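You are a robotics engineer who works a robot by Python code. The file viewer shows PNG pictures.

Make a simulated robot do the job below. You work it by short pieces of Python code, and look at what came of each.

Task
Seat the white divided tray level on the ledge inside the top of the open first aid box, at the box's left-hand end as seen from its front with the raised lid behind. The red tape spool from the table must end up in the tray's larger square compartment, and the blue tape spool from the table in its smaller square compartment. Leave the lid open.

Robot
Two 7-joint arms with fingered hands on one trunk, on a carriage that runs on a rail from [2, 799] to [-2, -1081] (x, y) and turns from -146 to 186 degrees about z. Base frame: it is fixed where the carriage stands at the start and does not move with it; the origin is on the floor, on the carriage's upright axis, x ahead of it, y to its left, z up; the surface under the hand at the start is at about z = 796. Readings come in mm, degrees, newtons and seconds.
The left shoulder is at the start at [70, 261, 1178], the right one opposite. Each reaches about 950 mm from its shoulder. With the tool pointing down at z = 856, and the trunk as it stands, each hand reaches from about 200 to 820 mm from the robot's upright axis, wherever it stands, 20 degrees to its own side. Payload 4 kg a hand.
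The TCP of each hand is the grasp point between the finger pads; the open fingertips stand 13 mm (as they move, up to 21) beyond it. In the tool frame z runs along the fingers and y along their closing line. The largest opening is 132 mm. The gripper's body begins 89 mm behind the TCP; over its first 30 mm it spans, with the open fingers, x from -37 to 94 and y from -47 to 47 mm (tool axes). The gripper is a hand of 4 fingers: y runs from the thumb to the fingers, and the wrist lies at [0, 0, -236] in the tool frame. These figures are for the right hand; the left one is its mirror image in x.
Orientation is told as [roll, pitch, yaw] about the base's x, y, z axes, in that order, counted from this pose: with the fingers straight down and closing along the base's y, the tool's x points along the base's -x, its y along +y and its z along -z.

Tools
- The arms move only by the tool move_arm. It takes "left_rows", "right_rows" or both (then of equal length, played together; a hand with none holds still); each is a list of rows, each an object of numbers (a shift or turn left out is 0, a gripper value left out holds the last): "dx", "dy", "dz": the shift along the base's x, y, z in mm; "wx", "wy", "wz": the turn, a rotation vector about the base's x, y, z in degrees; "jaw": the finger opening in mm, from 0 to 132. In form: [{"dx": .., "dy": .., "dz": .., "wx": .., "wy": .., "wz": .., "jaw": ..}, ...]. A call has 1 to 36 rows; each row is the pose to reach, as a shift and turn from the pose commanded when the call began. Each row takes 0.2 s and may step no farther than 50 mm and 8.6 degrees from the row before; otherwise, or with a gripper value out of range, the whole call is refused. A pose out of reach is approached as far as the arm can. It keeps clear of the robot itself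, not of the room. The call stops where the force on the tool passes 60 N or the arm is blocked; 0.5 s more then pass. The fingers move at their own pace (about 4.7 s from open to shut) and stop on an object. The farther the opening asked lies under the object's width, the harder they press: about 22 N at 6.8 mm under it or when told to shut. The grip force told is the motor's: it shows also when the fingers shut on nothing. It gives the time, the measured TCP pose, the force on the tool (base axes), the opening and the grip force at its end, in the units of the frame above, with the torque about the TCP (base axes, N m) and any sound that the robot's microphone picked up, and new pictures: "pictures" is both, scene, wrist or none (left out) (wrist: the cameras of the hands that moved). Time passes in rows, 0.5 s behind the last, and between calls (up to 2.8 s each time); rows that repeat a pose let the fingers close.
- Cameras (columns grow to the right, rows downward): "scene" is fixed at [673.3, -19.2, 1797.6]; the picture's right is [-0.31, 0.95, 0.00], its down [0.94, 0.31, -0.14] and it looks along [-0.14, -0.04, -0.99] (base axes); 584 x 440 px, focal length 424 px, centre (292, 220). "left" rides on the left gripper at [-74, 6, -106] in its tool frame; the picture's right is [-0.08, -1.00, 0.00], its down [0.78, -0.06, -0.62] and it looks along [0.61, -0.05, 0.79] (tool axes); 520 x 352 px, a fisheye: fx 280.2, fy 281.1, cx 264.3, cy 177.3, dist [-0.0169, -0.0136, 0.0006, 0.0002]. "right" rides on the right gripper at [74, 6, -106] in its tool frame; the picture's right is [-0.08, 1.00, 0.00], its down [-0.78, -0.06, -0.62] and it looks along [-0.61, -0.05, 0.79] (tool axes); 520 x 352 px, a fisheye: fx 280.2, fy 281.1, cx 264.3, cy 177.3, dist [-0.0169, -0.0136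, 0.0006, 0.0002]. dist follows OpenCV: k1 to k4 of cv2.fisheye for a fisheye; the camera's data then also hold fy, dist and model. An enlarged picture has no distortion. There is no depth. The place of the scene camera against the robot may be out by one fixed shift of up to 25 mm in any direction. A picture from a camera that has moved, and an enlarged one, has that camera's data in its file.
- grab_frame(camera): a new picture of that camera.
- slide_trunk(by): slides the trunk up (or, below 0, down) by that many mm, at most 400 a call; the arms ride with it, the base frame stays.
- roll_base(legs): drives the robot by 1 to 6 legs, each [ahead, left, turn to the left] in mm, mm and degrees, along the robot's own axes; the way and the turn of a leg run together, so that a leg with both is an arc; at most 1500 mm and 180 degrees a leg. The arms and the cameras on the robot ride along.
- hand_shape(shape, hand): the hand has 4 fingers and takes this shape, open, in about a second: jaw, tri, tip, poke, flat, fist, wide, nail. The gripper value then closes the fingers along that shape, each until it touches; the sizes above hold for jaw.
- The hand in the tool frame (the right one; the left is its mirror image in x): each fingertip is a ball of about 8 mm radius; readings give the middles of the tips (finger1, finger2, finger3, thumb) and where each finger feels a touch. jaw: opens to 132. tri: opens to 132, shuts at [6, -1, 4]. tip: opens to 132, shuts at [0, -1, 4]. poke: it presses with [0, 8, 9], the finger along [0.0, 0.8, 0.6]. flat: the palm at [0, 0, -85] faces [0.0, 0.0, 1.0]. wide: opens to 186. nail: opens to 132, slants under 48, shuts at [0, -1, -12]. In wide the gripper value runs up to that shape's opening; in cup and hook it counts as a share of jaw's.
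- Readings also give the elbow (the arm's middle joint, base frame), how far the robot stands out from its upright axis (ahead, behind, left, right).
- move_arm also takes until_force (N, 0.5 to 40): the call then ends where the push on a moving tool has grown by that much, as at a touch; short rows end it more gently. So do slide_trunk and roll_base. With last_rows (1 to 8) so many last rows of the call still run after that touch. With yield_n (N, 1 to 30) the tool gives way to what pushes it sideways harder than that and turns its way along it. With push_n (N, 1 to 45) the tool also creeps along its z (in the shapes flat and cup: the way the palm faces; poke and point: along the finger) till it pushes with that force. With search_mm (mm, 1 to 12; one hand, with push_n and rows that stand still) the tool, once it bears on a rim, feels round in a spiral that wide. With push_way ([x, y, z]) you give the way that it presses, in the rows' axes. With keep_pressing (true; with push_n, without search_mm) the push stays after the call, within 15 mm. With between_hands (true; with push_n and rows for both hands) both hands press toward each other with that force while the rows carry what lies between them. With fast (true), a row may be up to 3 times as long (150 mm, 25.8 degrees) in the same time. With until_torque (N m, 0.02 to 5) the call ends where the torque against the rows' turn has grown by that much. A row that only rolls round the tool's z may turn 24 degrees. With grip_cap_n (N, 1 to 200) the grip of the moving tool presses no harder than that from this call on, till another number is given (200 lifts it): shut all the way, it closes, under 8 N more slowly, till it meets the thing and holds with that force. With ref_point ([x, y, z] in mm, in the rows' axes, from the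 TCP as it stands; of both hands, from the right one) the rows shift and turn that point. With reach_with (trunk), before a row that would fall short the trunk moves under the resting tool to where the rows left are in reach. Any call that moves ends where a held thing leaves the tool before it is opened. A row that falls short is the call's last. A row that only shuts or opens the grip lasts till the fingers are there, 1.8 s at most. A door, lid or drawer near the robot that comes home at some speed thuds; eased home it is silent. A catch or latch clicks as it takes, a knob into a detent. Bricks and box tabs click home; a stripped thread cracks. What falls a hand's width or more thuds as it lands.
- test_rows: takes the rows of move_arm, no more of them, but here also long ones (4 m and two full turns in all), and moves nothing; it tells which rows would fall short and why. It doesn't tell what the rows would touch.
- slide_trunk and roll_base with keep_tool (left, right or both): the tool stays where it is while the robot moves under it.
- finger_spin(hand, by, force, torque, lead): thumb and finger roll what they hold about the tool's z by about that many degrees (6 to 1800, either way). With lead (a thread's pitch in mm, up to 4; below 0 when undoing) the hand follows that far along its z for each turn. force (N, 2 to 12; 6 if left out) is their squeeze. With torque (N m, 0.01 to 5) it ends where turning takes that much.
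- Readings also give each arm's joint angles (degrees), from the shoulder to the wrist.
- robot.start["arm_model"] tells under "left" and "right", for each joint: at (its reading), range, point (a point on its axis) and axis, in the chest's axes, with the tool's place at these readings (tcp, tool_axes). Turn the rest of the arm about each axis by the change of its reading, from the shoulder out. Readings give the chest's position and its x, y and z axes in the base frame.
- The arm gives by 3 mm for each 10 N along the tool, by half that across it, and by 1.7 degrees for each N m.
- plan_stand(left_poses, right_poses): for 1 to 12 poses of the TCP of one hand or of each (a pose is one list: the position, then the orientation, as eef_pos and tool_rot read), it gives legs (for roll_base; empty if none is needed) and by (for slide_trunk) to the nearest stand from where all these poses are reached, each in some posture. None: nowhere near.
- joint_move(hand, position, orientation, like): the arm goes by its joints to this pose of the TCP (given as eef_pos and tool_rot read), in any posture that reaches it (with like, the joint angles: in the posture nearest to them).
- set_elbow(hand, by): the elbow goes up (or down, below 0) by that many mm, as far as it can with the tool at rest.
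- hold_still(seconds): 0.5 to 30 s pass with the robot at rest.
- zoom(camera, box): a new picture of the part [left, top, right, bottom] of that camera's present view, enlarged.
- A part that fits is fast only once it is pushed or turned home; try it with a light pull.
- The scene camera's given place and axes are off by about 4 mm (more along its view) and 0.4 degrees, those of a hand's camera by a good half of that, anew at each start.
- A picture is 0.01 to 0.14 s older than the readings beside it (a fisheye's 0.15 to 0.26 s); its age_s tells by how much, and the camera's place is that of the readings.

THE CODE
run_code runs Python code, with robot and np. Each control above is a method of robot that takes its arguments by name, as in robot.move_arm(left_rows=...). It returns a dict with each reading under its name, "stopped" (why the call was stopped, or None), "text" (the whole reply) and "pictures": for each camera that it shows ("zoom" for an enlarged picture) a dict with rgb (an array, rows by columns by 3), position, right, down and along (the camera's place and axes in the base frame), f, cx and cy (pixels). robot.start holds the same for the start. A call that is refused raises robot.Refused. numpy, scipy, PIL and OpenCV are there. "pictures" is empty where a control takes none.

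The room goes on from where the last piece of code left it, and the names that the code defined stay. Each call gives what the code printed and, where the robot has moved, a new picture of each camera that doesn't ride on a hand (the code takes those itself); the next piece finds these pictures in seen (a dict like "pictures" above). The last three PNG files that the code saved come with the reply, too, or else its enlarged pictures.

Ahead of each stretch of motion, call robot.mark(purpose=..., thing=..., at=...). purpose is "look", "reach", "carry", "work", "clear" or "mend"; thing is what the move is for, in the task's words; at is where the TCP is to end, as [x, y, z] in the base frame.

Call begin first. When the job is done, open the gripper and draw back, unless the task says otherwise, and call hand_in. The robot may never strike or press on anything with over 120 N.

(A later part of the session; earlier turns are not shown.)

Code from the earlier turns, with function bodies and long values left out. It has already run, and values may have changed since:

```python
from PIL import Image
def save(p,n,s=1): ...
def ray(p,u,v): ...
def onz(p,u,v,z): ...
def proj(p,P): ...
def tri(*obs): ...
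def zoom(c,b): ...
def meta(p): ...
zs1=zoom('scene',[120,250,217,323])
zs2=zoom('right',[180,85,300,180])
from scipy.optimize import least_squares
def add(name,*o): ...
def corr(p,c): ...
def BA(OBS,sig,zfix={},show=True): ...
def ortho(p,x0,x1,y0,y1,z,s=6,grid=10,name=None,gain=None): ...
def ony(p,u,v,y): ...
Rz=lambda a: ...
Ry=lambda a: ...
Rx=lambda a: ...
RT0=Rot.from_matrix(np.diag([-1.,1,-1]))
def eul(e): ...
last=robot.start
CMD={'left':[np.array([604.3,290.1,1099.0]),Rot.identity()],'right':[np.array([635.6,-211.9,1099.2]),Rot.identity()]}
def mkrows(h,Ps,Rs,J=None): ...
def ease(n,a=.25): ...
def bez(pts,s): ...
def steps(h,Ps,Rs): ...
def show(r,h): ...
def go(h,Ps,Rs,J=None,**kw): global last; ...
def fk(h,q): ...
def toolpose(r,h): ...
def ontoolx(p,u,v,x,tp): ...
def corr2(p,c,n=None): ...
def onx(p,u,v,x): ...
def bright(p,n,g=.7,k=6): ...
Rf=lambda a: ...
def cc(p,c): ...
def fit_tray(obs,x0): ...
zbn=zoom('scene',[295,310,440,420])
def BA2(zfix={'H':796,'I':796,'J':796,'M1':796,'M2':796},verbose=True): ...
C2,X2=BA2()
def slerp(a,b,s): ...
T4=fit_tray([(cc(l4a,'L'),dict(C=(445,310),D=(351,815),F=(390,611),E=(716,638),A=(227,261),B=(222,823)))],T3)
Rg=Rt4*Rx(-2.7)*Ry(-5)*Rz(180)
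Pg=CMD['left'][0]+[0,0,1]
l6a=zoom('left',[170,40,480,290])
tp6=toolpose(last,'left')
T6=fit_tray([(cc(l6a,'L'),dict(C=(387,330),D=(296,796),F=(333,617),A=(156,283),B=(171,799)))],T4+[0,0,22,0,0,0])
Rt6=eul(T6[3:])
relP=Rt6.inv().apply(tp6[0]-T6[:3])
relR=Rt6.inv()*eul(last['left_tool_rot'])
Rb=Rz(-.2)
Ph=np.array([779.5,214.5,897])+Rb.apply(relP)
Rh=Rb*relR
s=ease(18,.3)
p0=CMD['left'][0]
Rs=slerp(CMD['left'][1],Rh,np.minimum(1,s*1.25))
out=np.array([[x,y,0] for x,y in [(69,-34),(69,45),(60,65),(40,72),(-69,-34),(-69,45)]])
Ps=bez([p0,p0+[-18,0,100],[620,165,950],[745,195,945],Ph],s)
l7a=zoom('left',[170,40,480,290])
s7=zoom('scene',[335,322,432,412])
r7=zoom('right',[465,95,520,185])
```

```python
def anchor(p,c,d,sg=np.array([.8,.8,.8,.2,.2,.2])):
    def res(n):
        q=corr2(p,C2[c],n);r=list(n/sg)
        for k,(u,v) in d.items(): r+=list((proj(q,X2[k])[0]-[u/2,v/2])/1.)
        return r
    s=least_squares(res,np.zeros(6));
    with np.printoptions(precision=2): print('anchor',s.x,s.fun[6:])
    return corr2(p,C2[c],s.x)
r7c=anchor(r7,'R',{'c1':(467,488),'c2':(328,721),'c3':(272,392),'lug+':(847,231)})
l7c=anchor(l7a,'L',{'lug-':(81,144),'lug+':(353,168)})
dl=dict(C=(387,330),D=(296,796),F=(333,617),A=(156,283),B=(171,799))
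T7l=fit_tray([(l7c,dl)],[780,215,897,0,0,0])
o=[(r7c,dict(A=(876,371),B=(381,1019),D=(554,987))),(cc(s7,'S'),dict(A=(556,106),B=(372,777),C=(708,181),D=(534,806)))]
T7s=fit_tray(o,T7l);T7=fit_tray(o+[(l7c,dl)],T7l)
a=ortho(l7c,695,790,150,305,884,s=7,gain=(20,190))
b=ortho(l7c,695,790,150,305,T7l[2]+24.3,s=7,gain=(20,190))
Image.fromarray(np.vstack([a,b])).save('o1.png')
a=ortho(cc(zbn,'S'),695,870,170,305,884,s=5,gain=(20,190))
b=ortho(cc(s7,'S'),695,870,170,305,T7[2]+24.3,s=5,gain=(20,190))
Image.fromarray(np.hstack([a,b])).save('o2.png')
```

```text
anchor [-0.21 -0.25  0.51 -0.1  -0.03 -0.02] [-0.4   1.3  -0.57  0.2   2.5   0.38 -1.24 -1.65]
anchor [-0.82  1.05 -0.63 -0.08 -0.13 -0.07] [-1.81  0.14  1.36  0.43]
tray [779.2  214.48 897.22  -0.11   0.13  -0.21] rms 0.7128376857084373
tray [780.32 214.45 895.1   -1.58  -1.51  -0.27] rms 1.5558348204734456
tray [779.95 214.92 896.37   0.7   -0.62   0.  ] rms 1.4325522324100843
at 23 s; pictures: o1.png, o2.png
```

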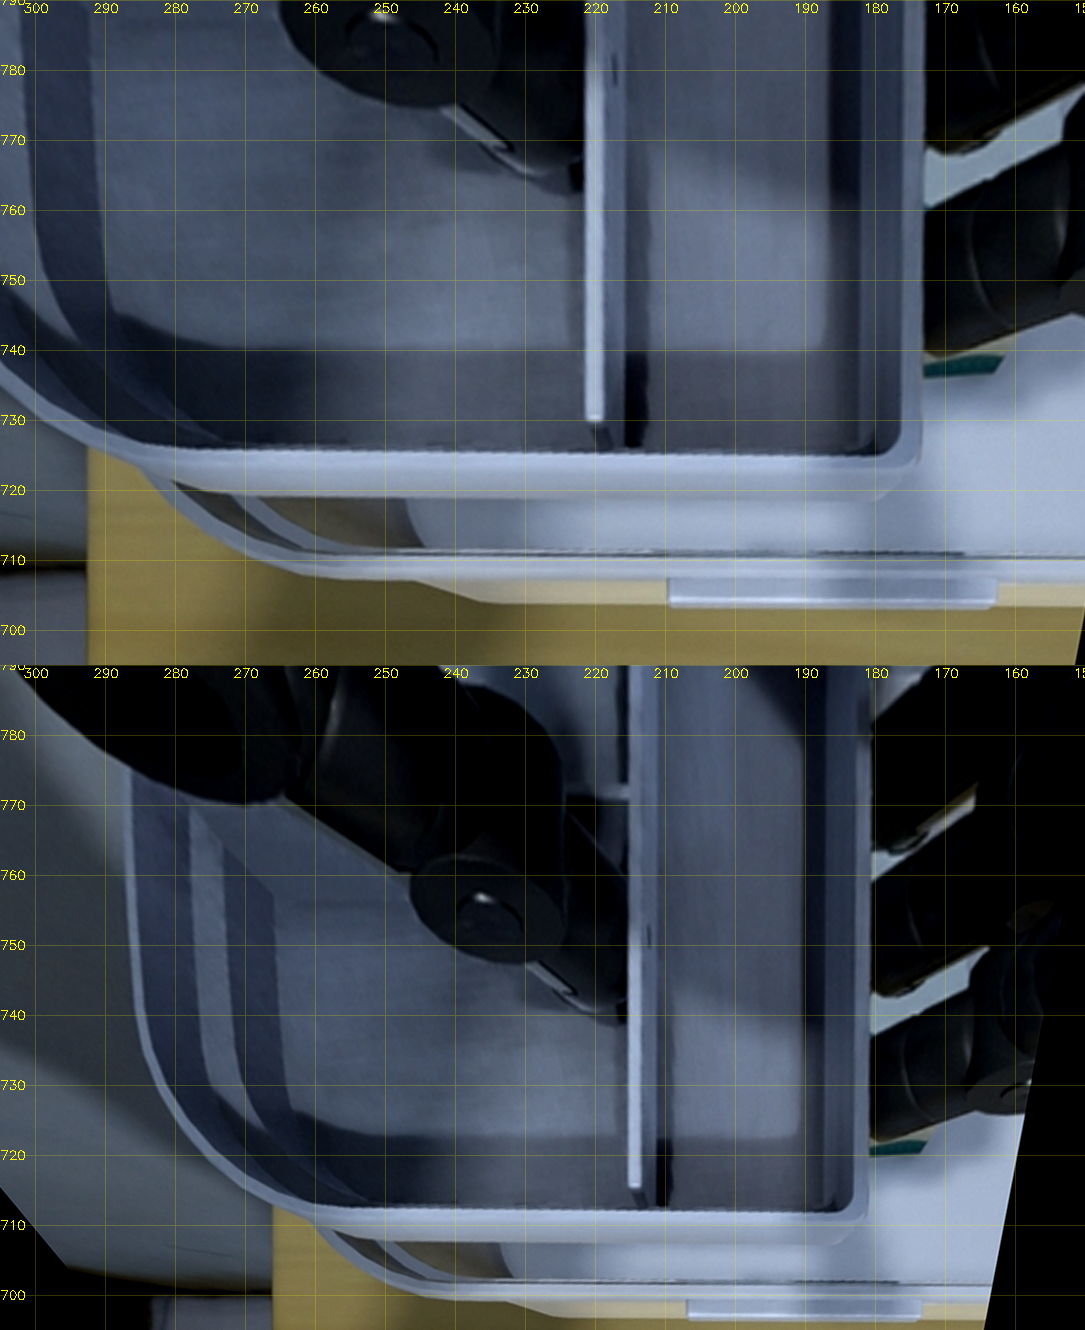

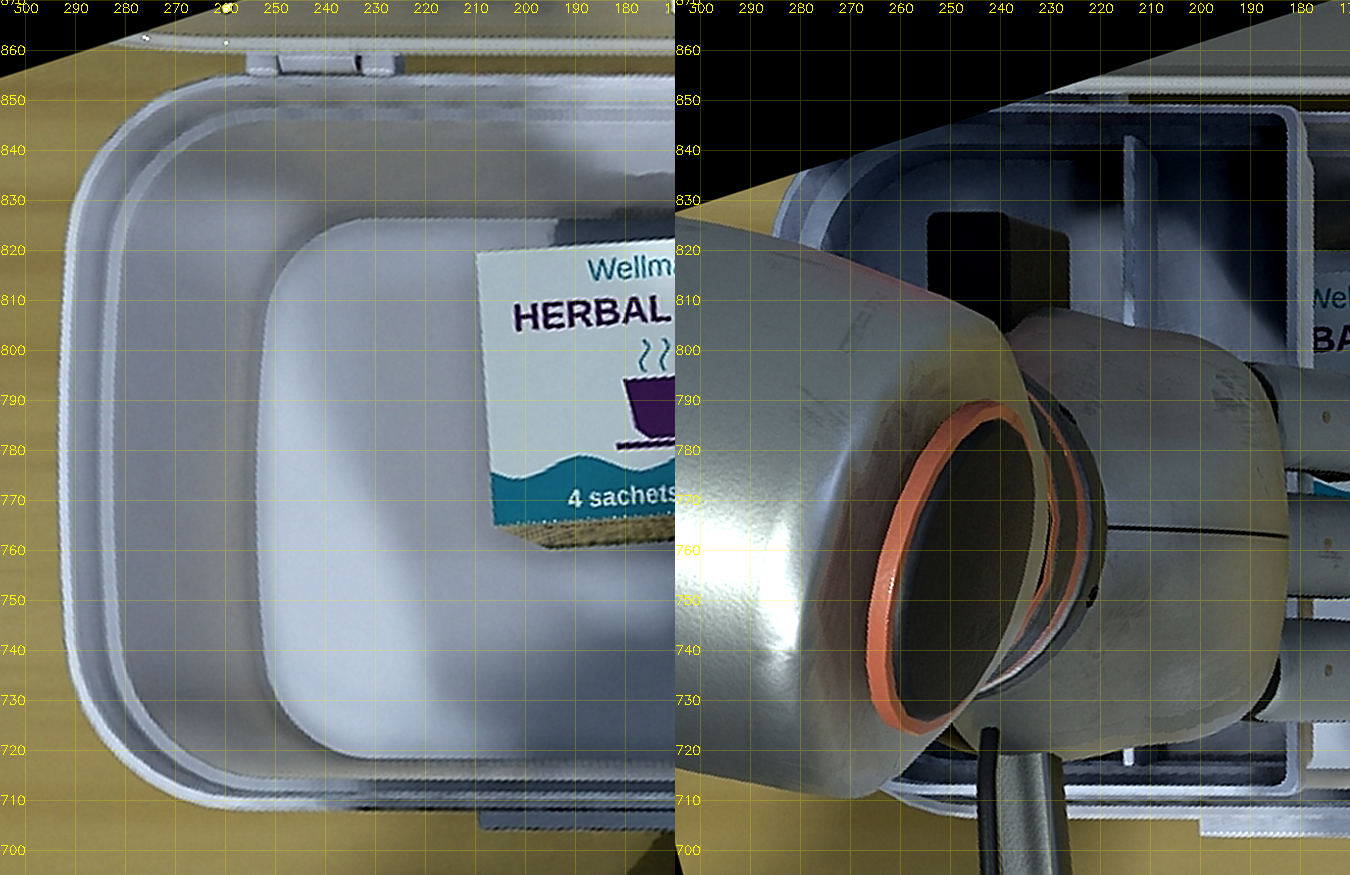

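```python
p0=CMD['left'][0].copy();Rh2=Rx(-.2)*Ry(.2)*Rh
dz=np.cumsum([3,5,5,5,4,3,3,2,2,1.5,1.2,1.2,1.1,1])
Ps=[p0+[1.4*min(1,d/10),1.3*min(1,d/10),-d] for d in dz]
r=go('left',Ps,[Rh2]*len(Ps),until_force=3)
l8a=zoom('left',[170,40,480,290]);bright(l8a,'a.png')
tp8=toolpose(last,'left')
s8=zoom('scene',[335,322,432,412]);bright(s8,'s.png')
r8=zoom('right',[465,95,520,185]);bright(r8,'r.png')
```

```text
stopped None t 25.9
  left_eef_pos [761.4, 201.1, 877.8]
  left_tool_rot [3.4, 3.3, 179.6]
  left_contact_force [-1.2, -0.3, 1.6]
  left_moment [-0.07, 0.06, -0.04]
  left_width 30.6
  left_gripper_force 10.2
  left_shape jaw
  left_fingertips [[-23.1, 25.0, 4.9], [0.2, 23.9, 5.3], [22.7, 24.1, 4.9], [0.2, -25.3, 2.9]]
  left_touch [[-23.6, 16.7, 4.6], [0.4, 16.5, 5.4], [23.0, 17.3, 5.3], [-0.4, -18.2, 4.7]]
  left_joint angles [81.6, 14.8, -78.3, 29.3, -99.7, 83.5, 103.3]
  left_elbow [436.1, 327.4, 1129.5]
  left joints allow a turn about the tool's z of [270.0, -70.0]
  chest position [0.3, 0.9, 1178.0]
  cmd [760.8 200.6 876.1] [  3.3   3.5 179.8]
at 26 s; pictures: scene, a.png, s.png, r.png
```

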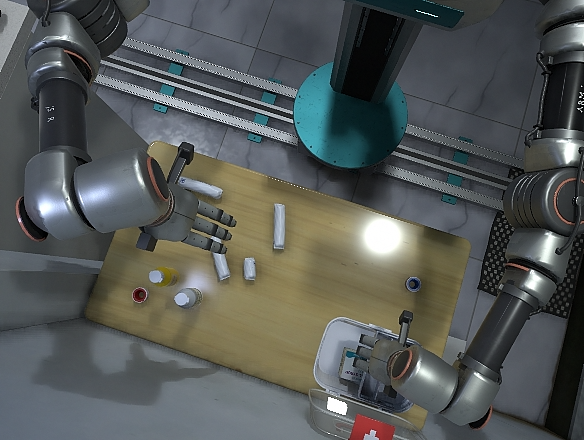

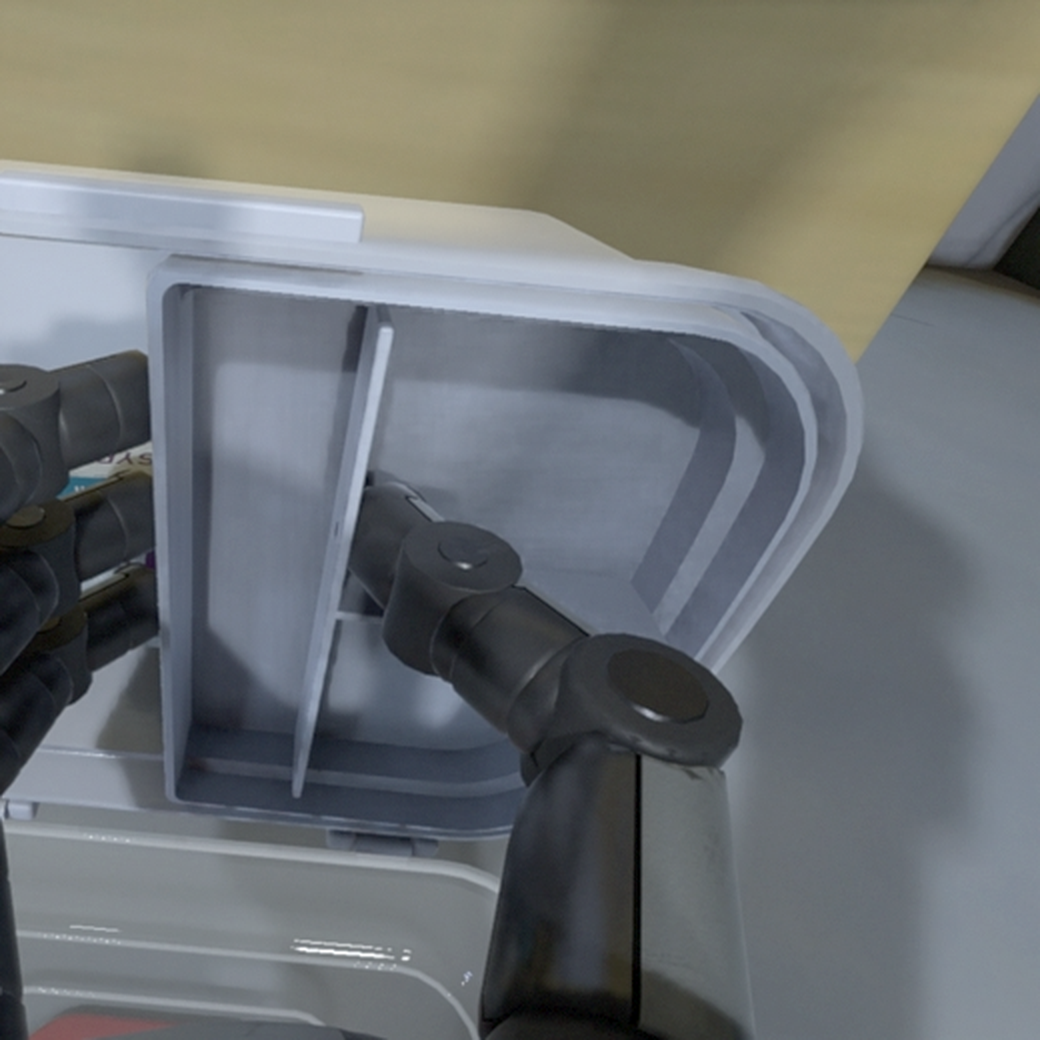

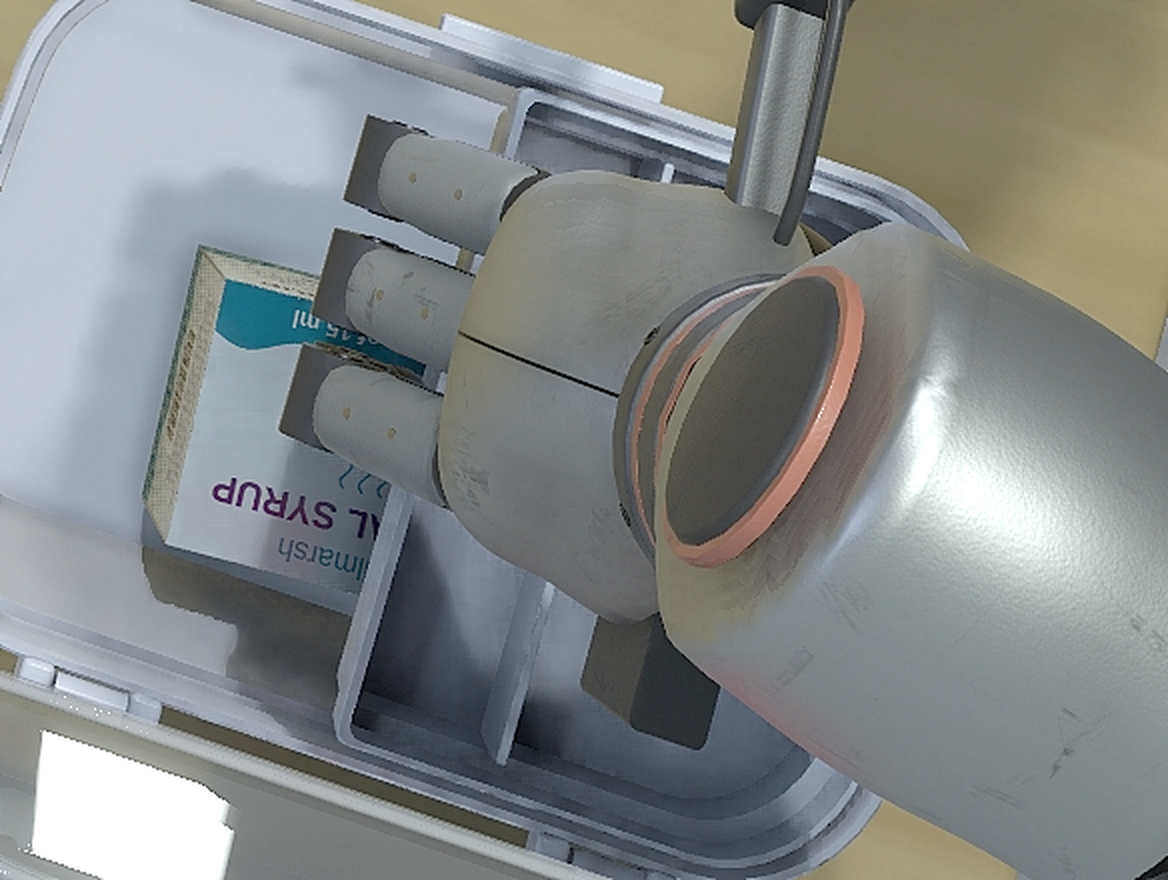

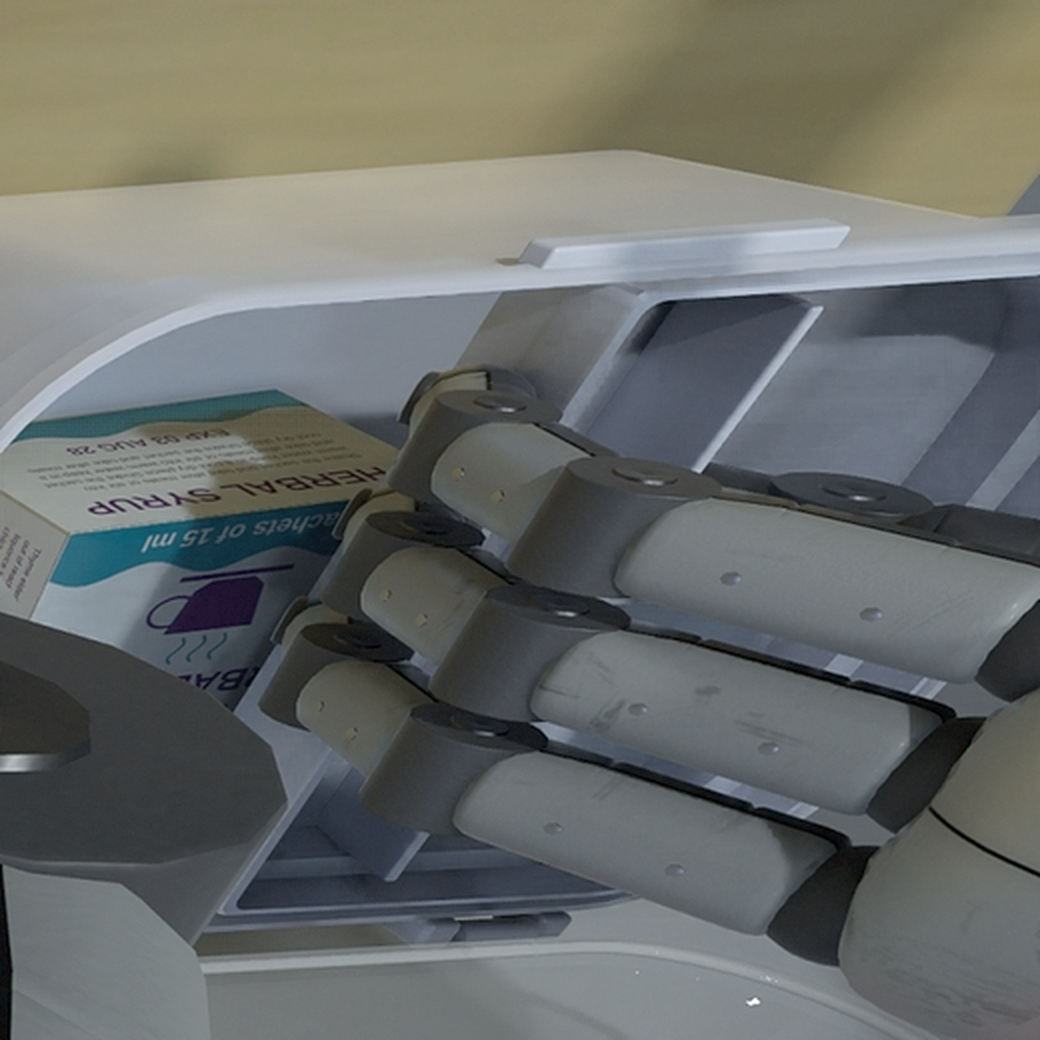

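```python
def same(pc,p):
    q=dict(pc);q['rgb']=p['rgb'];return q
r8c=same(r7c,r8)
o=[(r8c,dict(A=(650,299),B=(228,911),D=(391,878),C=(820,309))),(cc(s8,'S'),dict(A=(524,94),B=(343,735),C=(669,165),D=(501,762)))]
T8s=fit_tray(o,T7-[0,0,36,0,0,0]);T8l=fit_tray([(cc(l8a,'L'),dl)],T8s)
for k in 'ABCD': print(k,tri(*[(p,d[k][0]/2,d[k][1]/2) for p,d in o])[0])
a=ortho(cc(l8a,'L'),695,870,170,305,884,s=5,gain=(20,190))
b=ortho(cc(s8,'S'),695,870,170,305,884,s=5,gain=(20,190))
Image.fromarray(np.hstack([a,b])).save('o2.png')
```

```text
tray [781.3  215.92 858.97   0.65  -0.16   0.01] rms 0.7978532425636418
tray [780.11 214.5  859.29  -0.17   0.48  -0.14] rms 0.7141830176983867
A [713.9 182.5 883.1]
B [848.6 182.9 883.4]
C [718.8 215.9 881. ]
D [844.1 215.9 880.8]
at 26 s; pictures: o2.png
```

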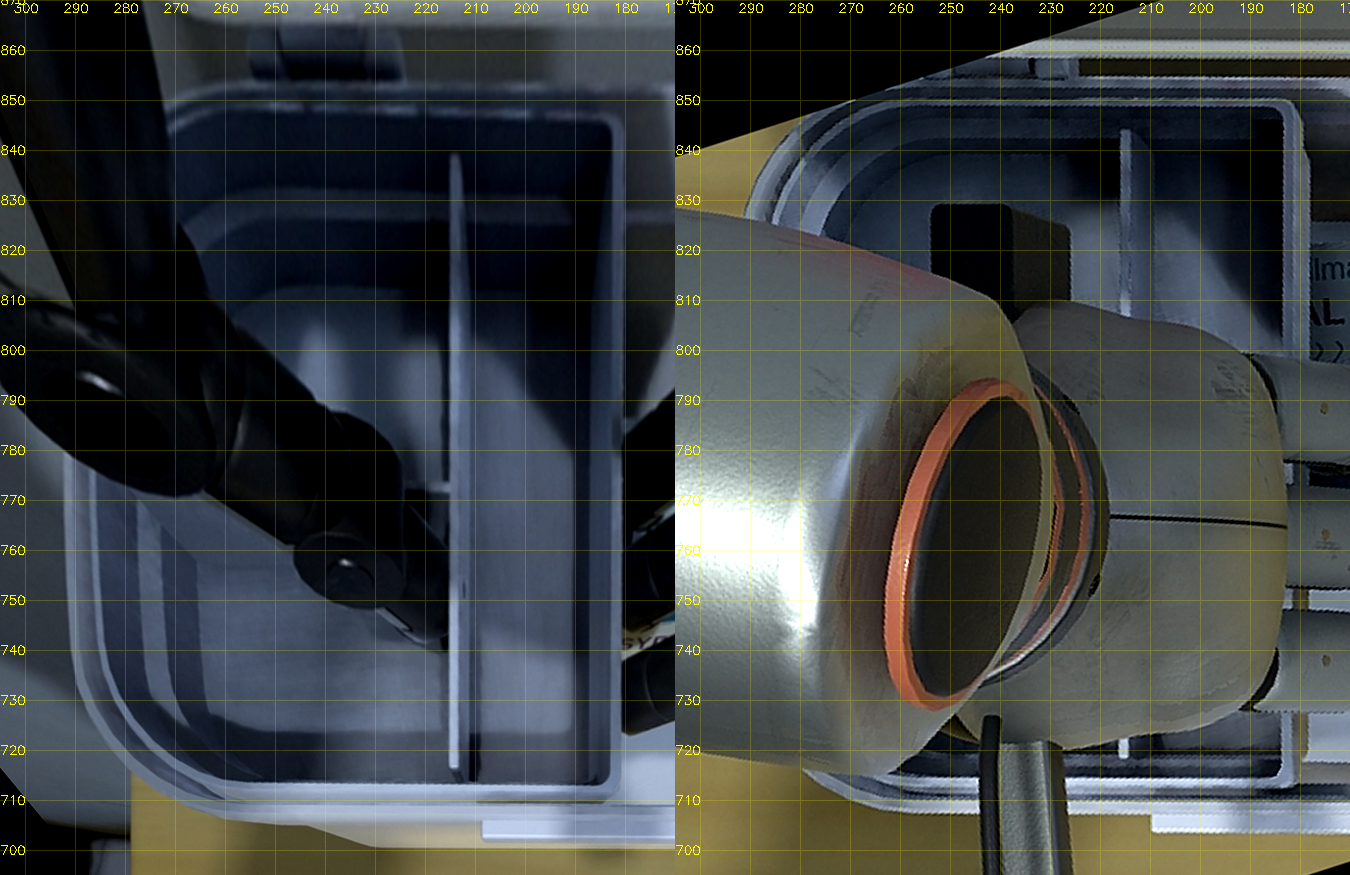

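```python
p0=CMD['left'][0].copy();R0_=CMD['left'][1]
Pe=np.array([690,215,945.])
robot.mark(purpose='clear',thing='white divided tray',at=[float(v) for v in Pe])
s=ease(9,.35)
Ps=[p0,p0+[0,0,1]]+list(bez([p0+[0,0,1],p0+[0,0,50],p0+[-5,2,68],Pe],s))
Rs=[R0_]*2+slerp(R0_,Rz(-12)*R0_,np.clip((s-.3)/.7,0,1))
r=go('left',Ps,Rs,[44]*6+[60,70,80,90,100])
s9=zoom('scene',[335,322,432,412]);bright(s9,'s.png')
r9=zoom('right',[465,95,520,185]);bright(r9,'r.png')
L9=robot.grab_frame(camera='left')['pictures']['left'];bright(L9,'a.png')
```

```text
stopped None t 29.4
  left_eef_pos [690.4, 214.4, 944.9]
  left_tool_rot [3.3, 3.5, 167.7]
  left_contact_force [-0.5, 1.0, -0.1]
  left_moment [-0.01, -0.03, -0.04]
  left_width 91.9
  left_gripper_force 0.1
  left_shape jaw
  left_fingertips [[-23.4, 55.7, 5.8], [0.1, 56.7, 5.9], [23.0, 56.9, 5.6], [-0.6, -57.9, 4.2]]
  left_joint angles [84.2, 29.9, -77.8, 59.8, -96.8, 91.3, 106.7]
  left_elbow [407.2, 419.8, 1150.8]
  left joints allow a turn about the tool's z of [270.0, -60.0]
  chest position [0.6, 0.9, 1177.9]
  cmd [690. 215. 945.] [  3.3   3.5 167.8]
at 30 s; pictures: scene, s.png, r.png, a.png
```

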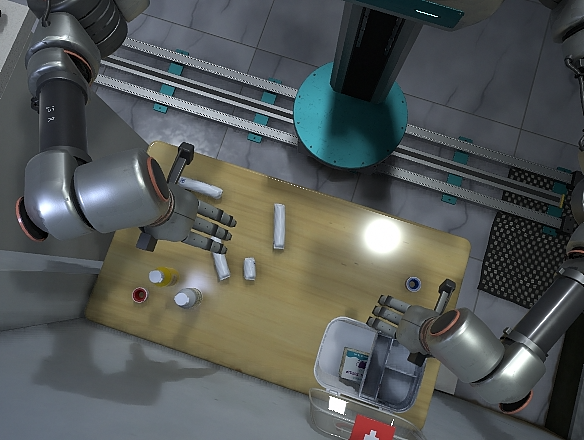

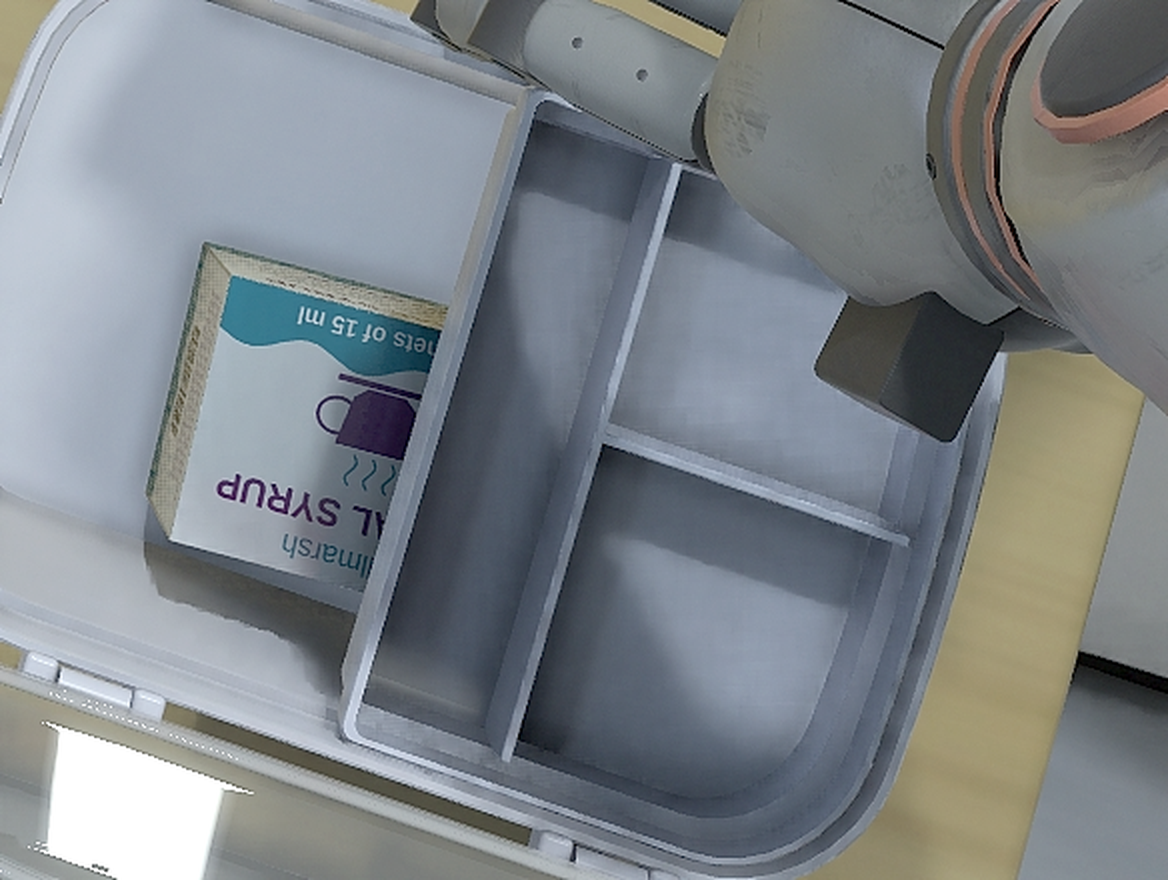

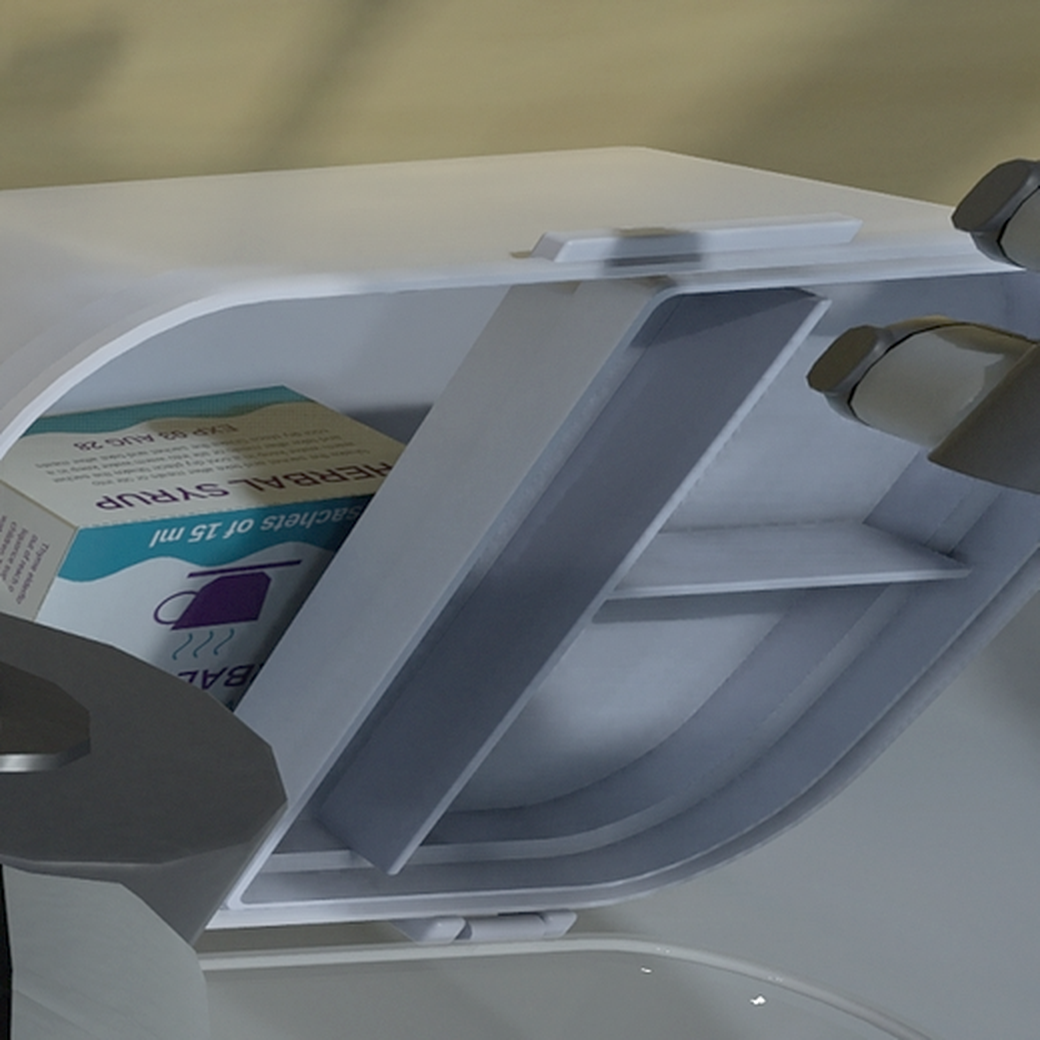

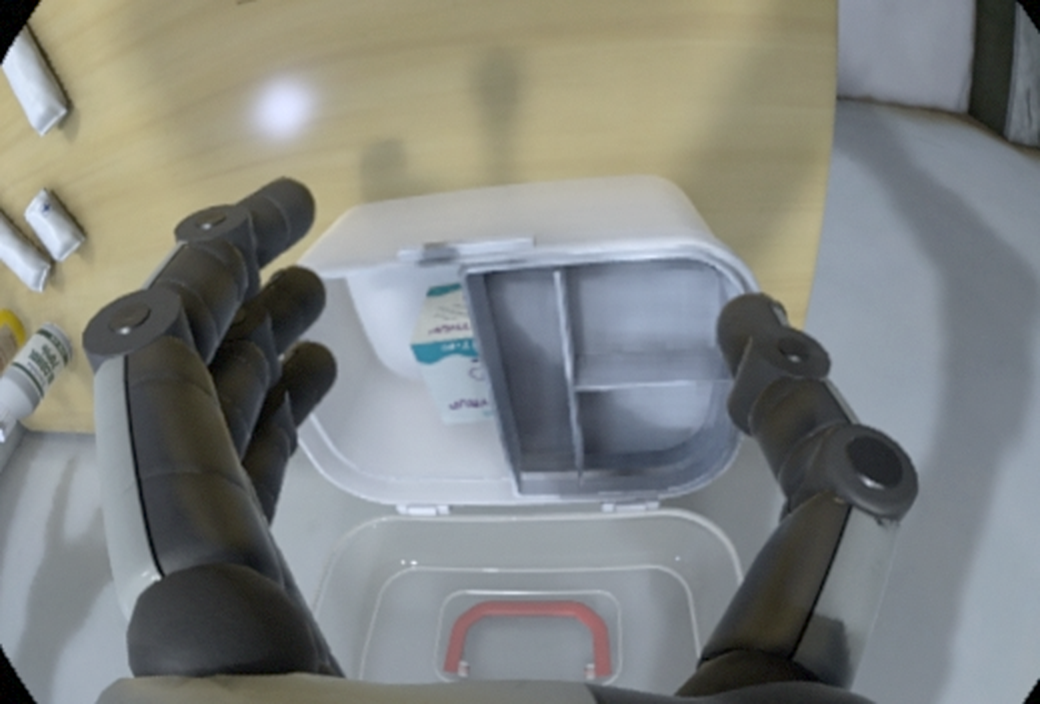

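```python
o=[(same(r7c,r9),dict(A=(665,289),B=(236,906),D=(393,873),C=(828,300),E=(968,572),F=(604,599))),(cc(s9,'S'),dict(A=(535,95),B=(350,734),C=(677,167),D=(507,758),E=(908,542),F=(606,439)))]
T9=fit_tray(o,T8s)
for k in 'ABCDEF': print(k,tri(*[(p,d[k][0]/2,d[k][1]/2) for p,d in o])[0])
sb=zoom('scene',[365,248,462,321])
a=ortho(cc(sb,'S'),565,620,220,275,812,s=10,grid=5)
b=ortho(cc(l6a,'L'),565,620,220,275,812,s=10,grid=5,gain=(0,170))
c=ortho(cc(zs1,'S'),777,832,-360,-305,815.5,s=10,grid=5)
d=ortho(corr2(zs2,C2['R'],C2['R0']),777,832,-360,-305,815.5,s=10,grid=5,gain=(0,170))
Image.fromarray(np.vstack([np.hstack([a,b]),np.hstack([c,d])])).save('o1.png')
robot.mark(purpose='reach',thing='blue tape spool',at=[592,246,812])
r=robot.hand_shape(shape='tip',hand='left');last=r;show(r,'left')
L10=robot.grab_frame(camera='left')['pictures']['left'];bright(L10,'a.png')
```

```text
tray [781.07 217.63 857.44  -0.41  -0.39  -0.64] rms 1.1303693591107002
A [713.1 185.2 882. ]
B [847.9 184.4 882.8]
C [718.4 218.2 879.2]
D [843.4 217.  879.8]
E [776.7 284.6 878.9]
F [776.7 218.9 879.2]
stopped None t 30.4
  left_eef_pos [690.2, 214.5, 945.0]
  left_tool_rot [3.3, 3.5, 167.7]
  left_contact_force [0.7, -0.1, 0.3]
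  left_moment [0.01, 0.02, 0.01]
  left_width 131.9
  left_gripper_force 0.1
  left_shape tip
  left_fingertips [[-22.8, 101.6, -11.1], [-0.2, 74.5, 6.4], [23.4, 97.3, -7.0], [-0.1, -75.1, 3.5]]
  left_joint angles [84.2, 29.9, -77.8, 59.8, -96.8, 91.4, 106.7]
  left_elbow [407.2, 419.8, 1150.8]
  chest position [0.5, 1.0, 1177.9]
at 30 s; pictures: scene, o1.png, a.png
```

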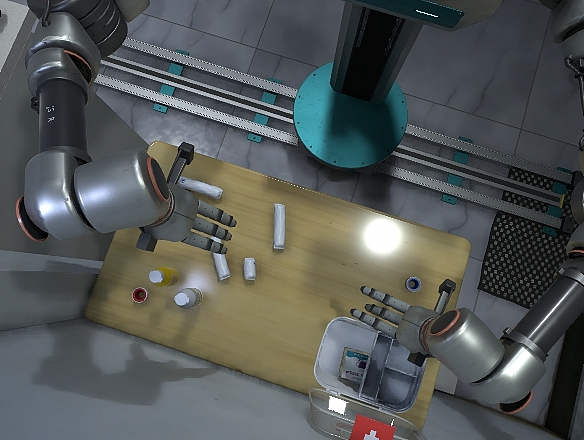

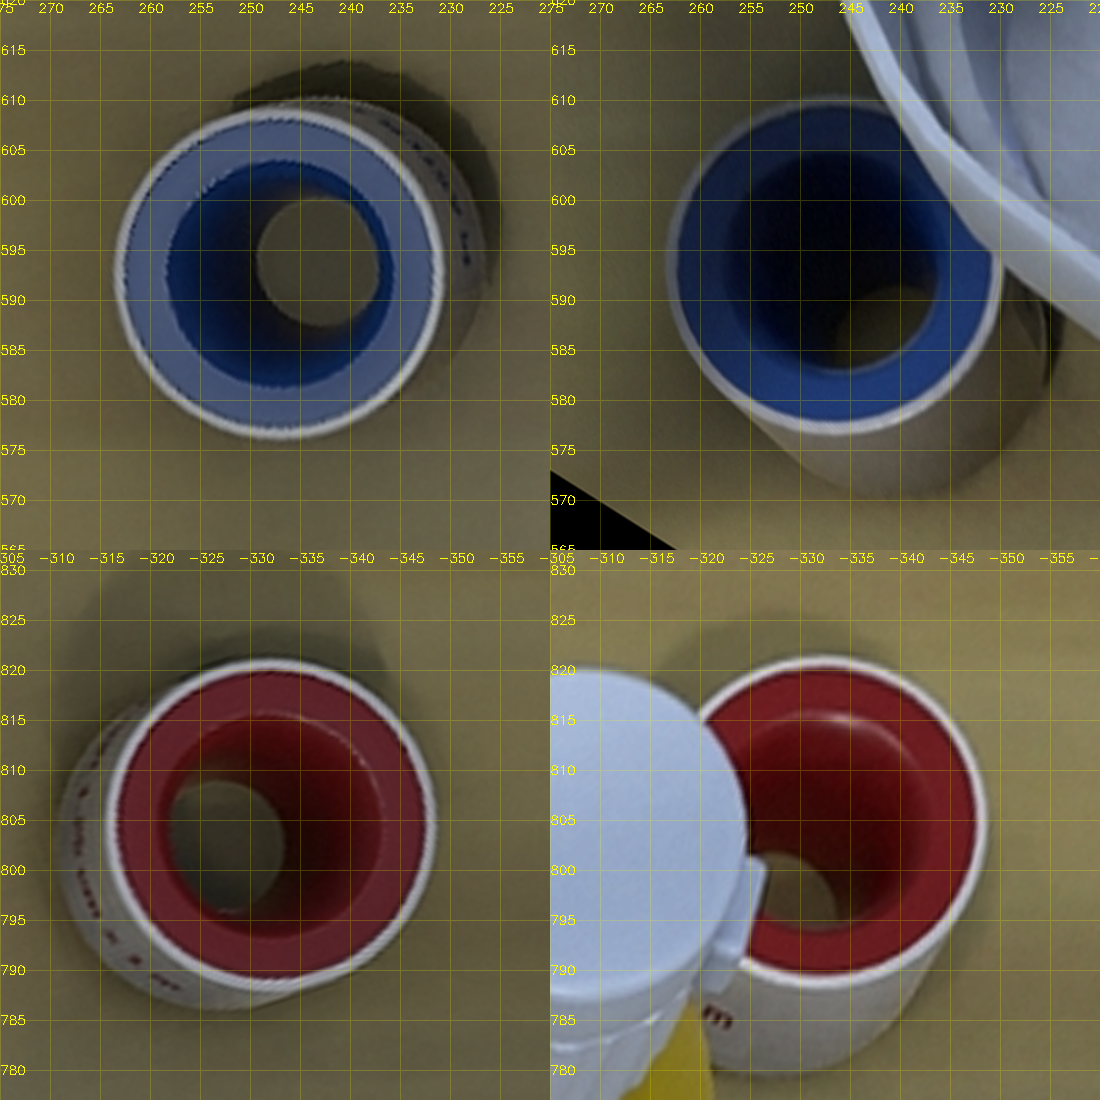

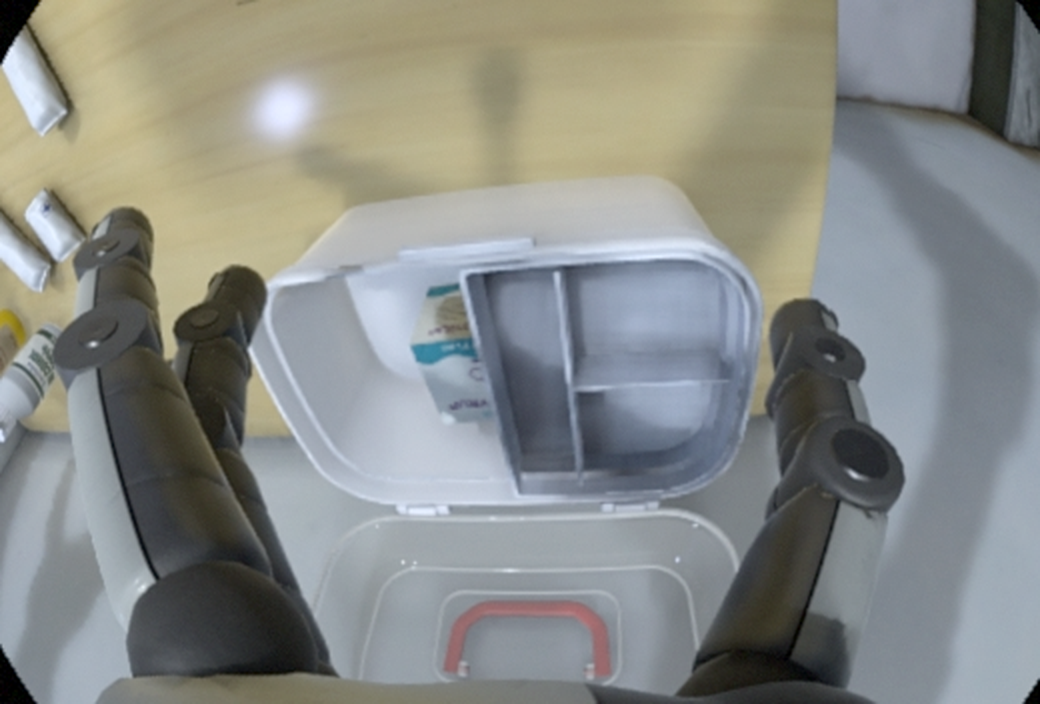

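```python
Rbl=Rz(137.5)*Rx(2.8)   # roll lowers the thumb side
print('thumb, finger tip heights',(Rbl*RT0).apply([0,-25,3])[2],(Rbl*RT0).apply([0,24,5.4])[2])
mid=(Rbl*RT0).apply([0,-.6,4.2])
Pb=np.array([593,247,808.2])-mid
s=ease(16,.3)
Ps=bez([CMD['left'][0],[610,238,950],Pb+[0,0,90],Pb+[0,0,26]],s)
Rs=slerp(CMD['left'][1],Rbl,s)
print(Pb,steps('left',Ps,Rs))
r=go('left',Ps,Rs,[44]*16,grip_cap_n=6)
l11=zoom('left',[180,70,350,220]);bright(l11,'a.png');tp11=toolpose(last,'left')
ortho(cc(l11,'L'),565,620,220,275,812,s=10,grid=5,gain=(0,170),name='o1.png');
```

```text
thumb, finger tip heights -4.2176626569146345 -4.221158666549027
[592.7 246.7 812.4] (np.float64(15.486380777376022), np.float64(2.721771613333131))
stopped None t 34.1
  left_eef_pos [592.6, 247.4, 839.3]
  left_tool_rot [2.6, 0.0, 137.6]
  left_contact_force [0.0, -0.3, 0.3]
  left_moment [0.02, 0.02, 0.0]
  left_width 44.2
  left_gripper_force 0.0
  left_shape tip
  left_fingertips [[-23.0, 99.1, -8.7], [-0.1, 29.8, 5.3], [23.1, 100.7, -11.4], [0.1, -32.2, 3.3]]
  left_joint angles [74.1, 41.3, -81.3, 79.5, -98.6, 86.2, 85.2]
  left_elbow [361.3, 481.5, 1102.5]
  left joints allow a turn about the tool's z of [250.0, -90.0]
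  chest position [0.5, 1.0, 1177.9]
  cmd [592.7 246.7 838.4] [  2.8  -0.  137.5]
at 34 s; pictures: scene, a.png, o1.png
```

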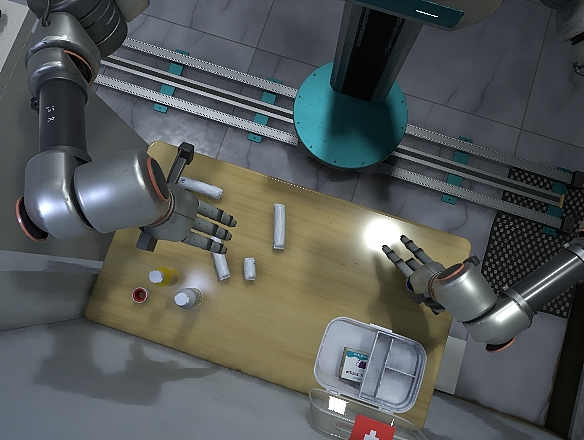

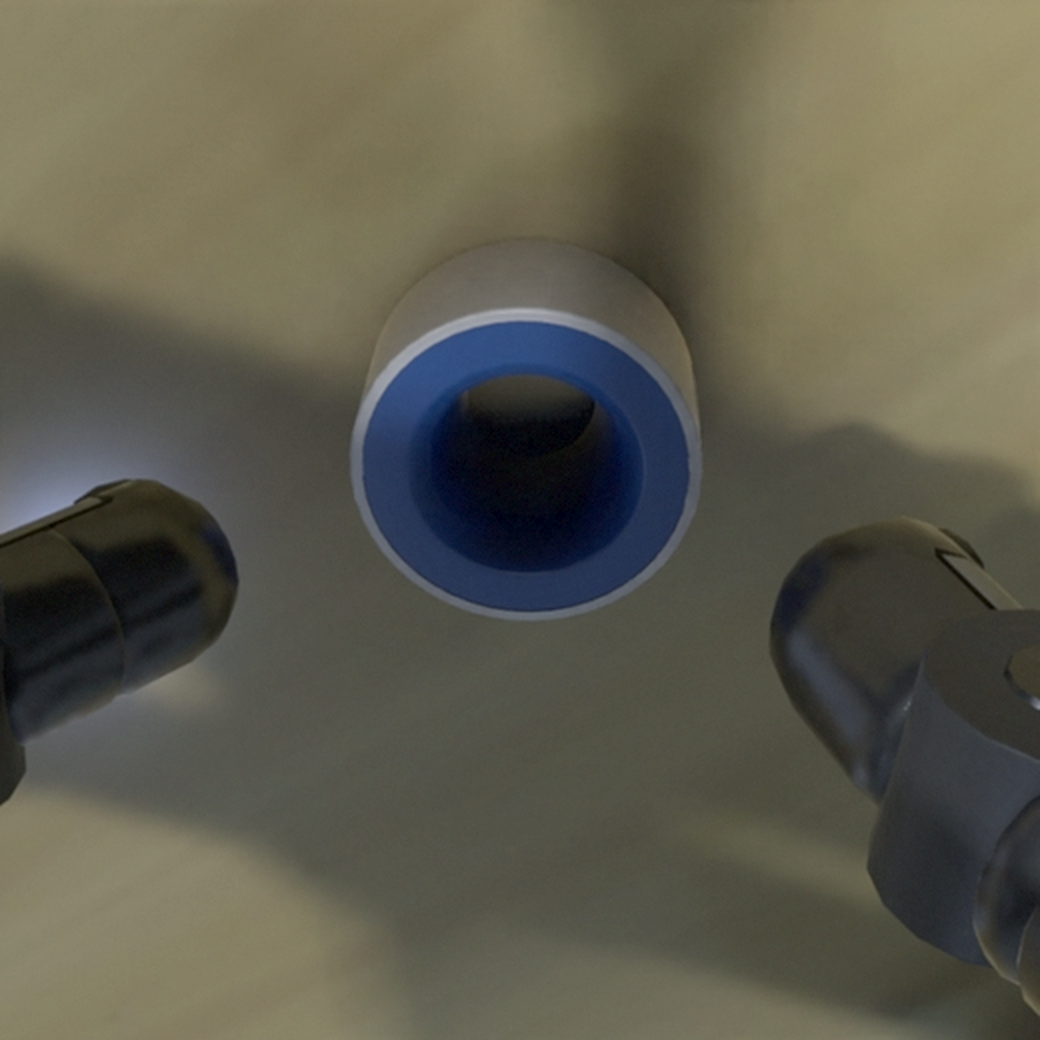

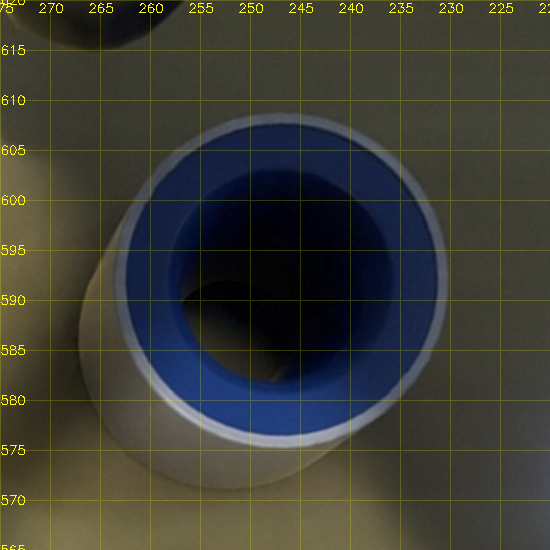

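```python
Pb=np.array([592.2,246.4,812.0])
s=ease(6,.35)
r=go('left',bez([CMD['left'][0],Pb],s),[Rbl]*6,until_force=3)
if not r['stopped']:
    r=go('left',[Pb]*3,[Rbl]*3,[25]*3,grip_cap_n=6)
l12=zoom('left',[180,70,350,220]);bright(l12,'a.png');tp12=toolpose(last,'left')
```

```text
stopped None t 35.8
  left_eef_pos [590.9, 246.9, 812.3]
  left_tool_rot [2.7, 0.0, 137.6]
  left_contact_force [-0.6, 0.0, 0.0]
  left_moment [0.02, -0.02, 0.02]
  left_width 44.2
  left_gripper_force 0.2
  left_shape tip
  left_fingertips [[-22.6, 101.0, -10.9], [-0.1, 29.8, 5.3], [23.1, 100.7, -11.4], [0.1, -32.2, 3.3]]
  left_touch [None, None, None, [-0.9, -36.2, 13.7]]
  left_joint angles [72.0, 40.8, -81.9, 78.2, -99.8, 83.8, 84.5]
  left_elbow [361.4, 480.2, 1086.4]
  left joints allow a turn about the tool's z of [250.0, -90.0]
  chest position [0.5, 1.1, 1177.9]
  cmd [592.2 246.4 812. ] [  2.8  -0.  137.5]
stopped None t 37.5
  left_eef_pos [591.1, 246.9, 812.5]
  left_tool_rot [2.6, 0.0, 137.6]
  left_contact_force [0.5, -0.1, 0.2]
  left_mean force [-0.27, 0.06, 0.08]
  left_moment [-0.03, 0.0, 0.0]
  left_width 31.0
  left_gripper_force 6.5
  left_shape tip
  left_fingertips [[-22.8, 88.0, -0.3], [-0.7, 22.5, 4.3], [22.5, 88.3, -1.2], [0.1, -24.3, 3.6]]
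  left_touch [None, [0.7, 15.6, 5.1], None, [1.3, -17.0, 4.5]]
  left_joint angles [72.0, 40.8, -81.9, 78.3, -99.8, 83.8, 84.5]
  left_elbow [361.4, 480.2, 1086.4]
  left joints allow a turn about the tool's z of [250.0, -90.0]
  chest position [0.5, 1.0, 1177.9]
  cmd [592.2 246.4 812. ] [  2.8  -0.  137.5]
at 37 s; pictures: scene, a.png
```

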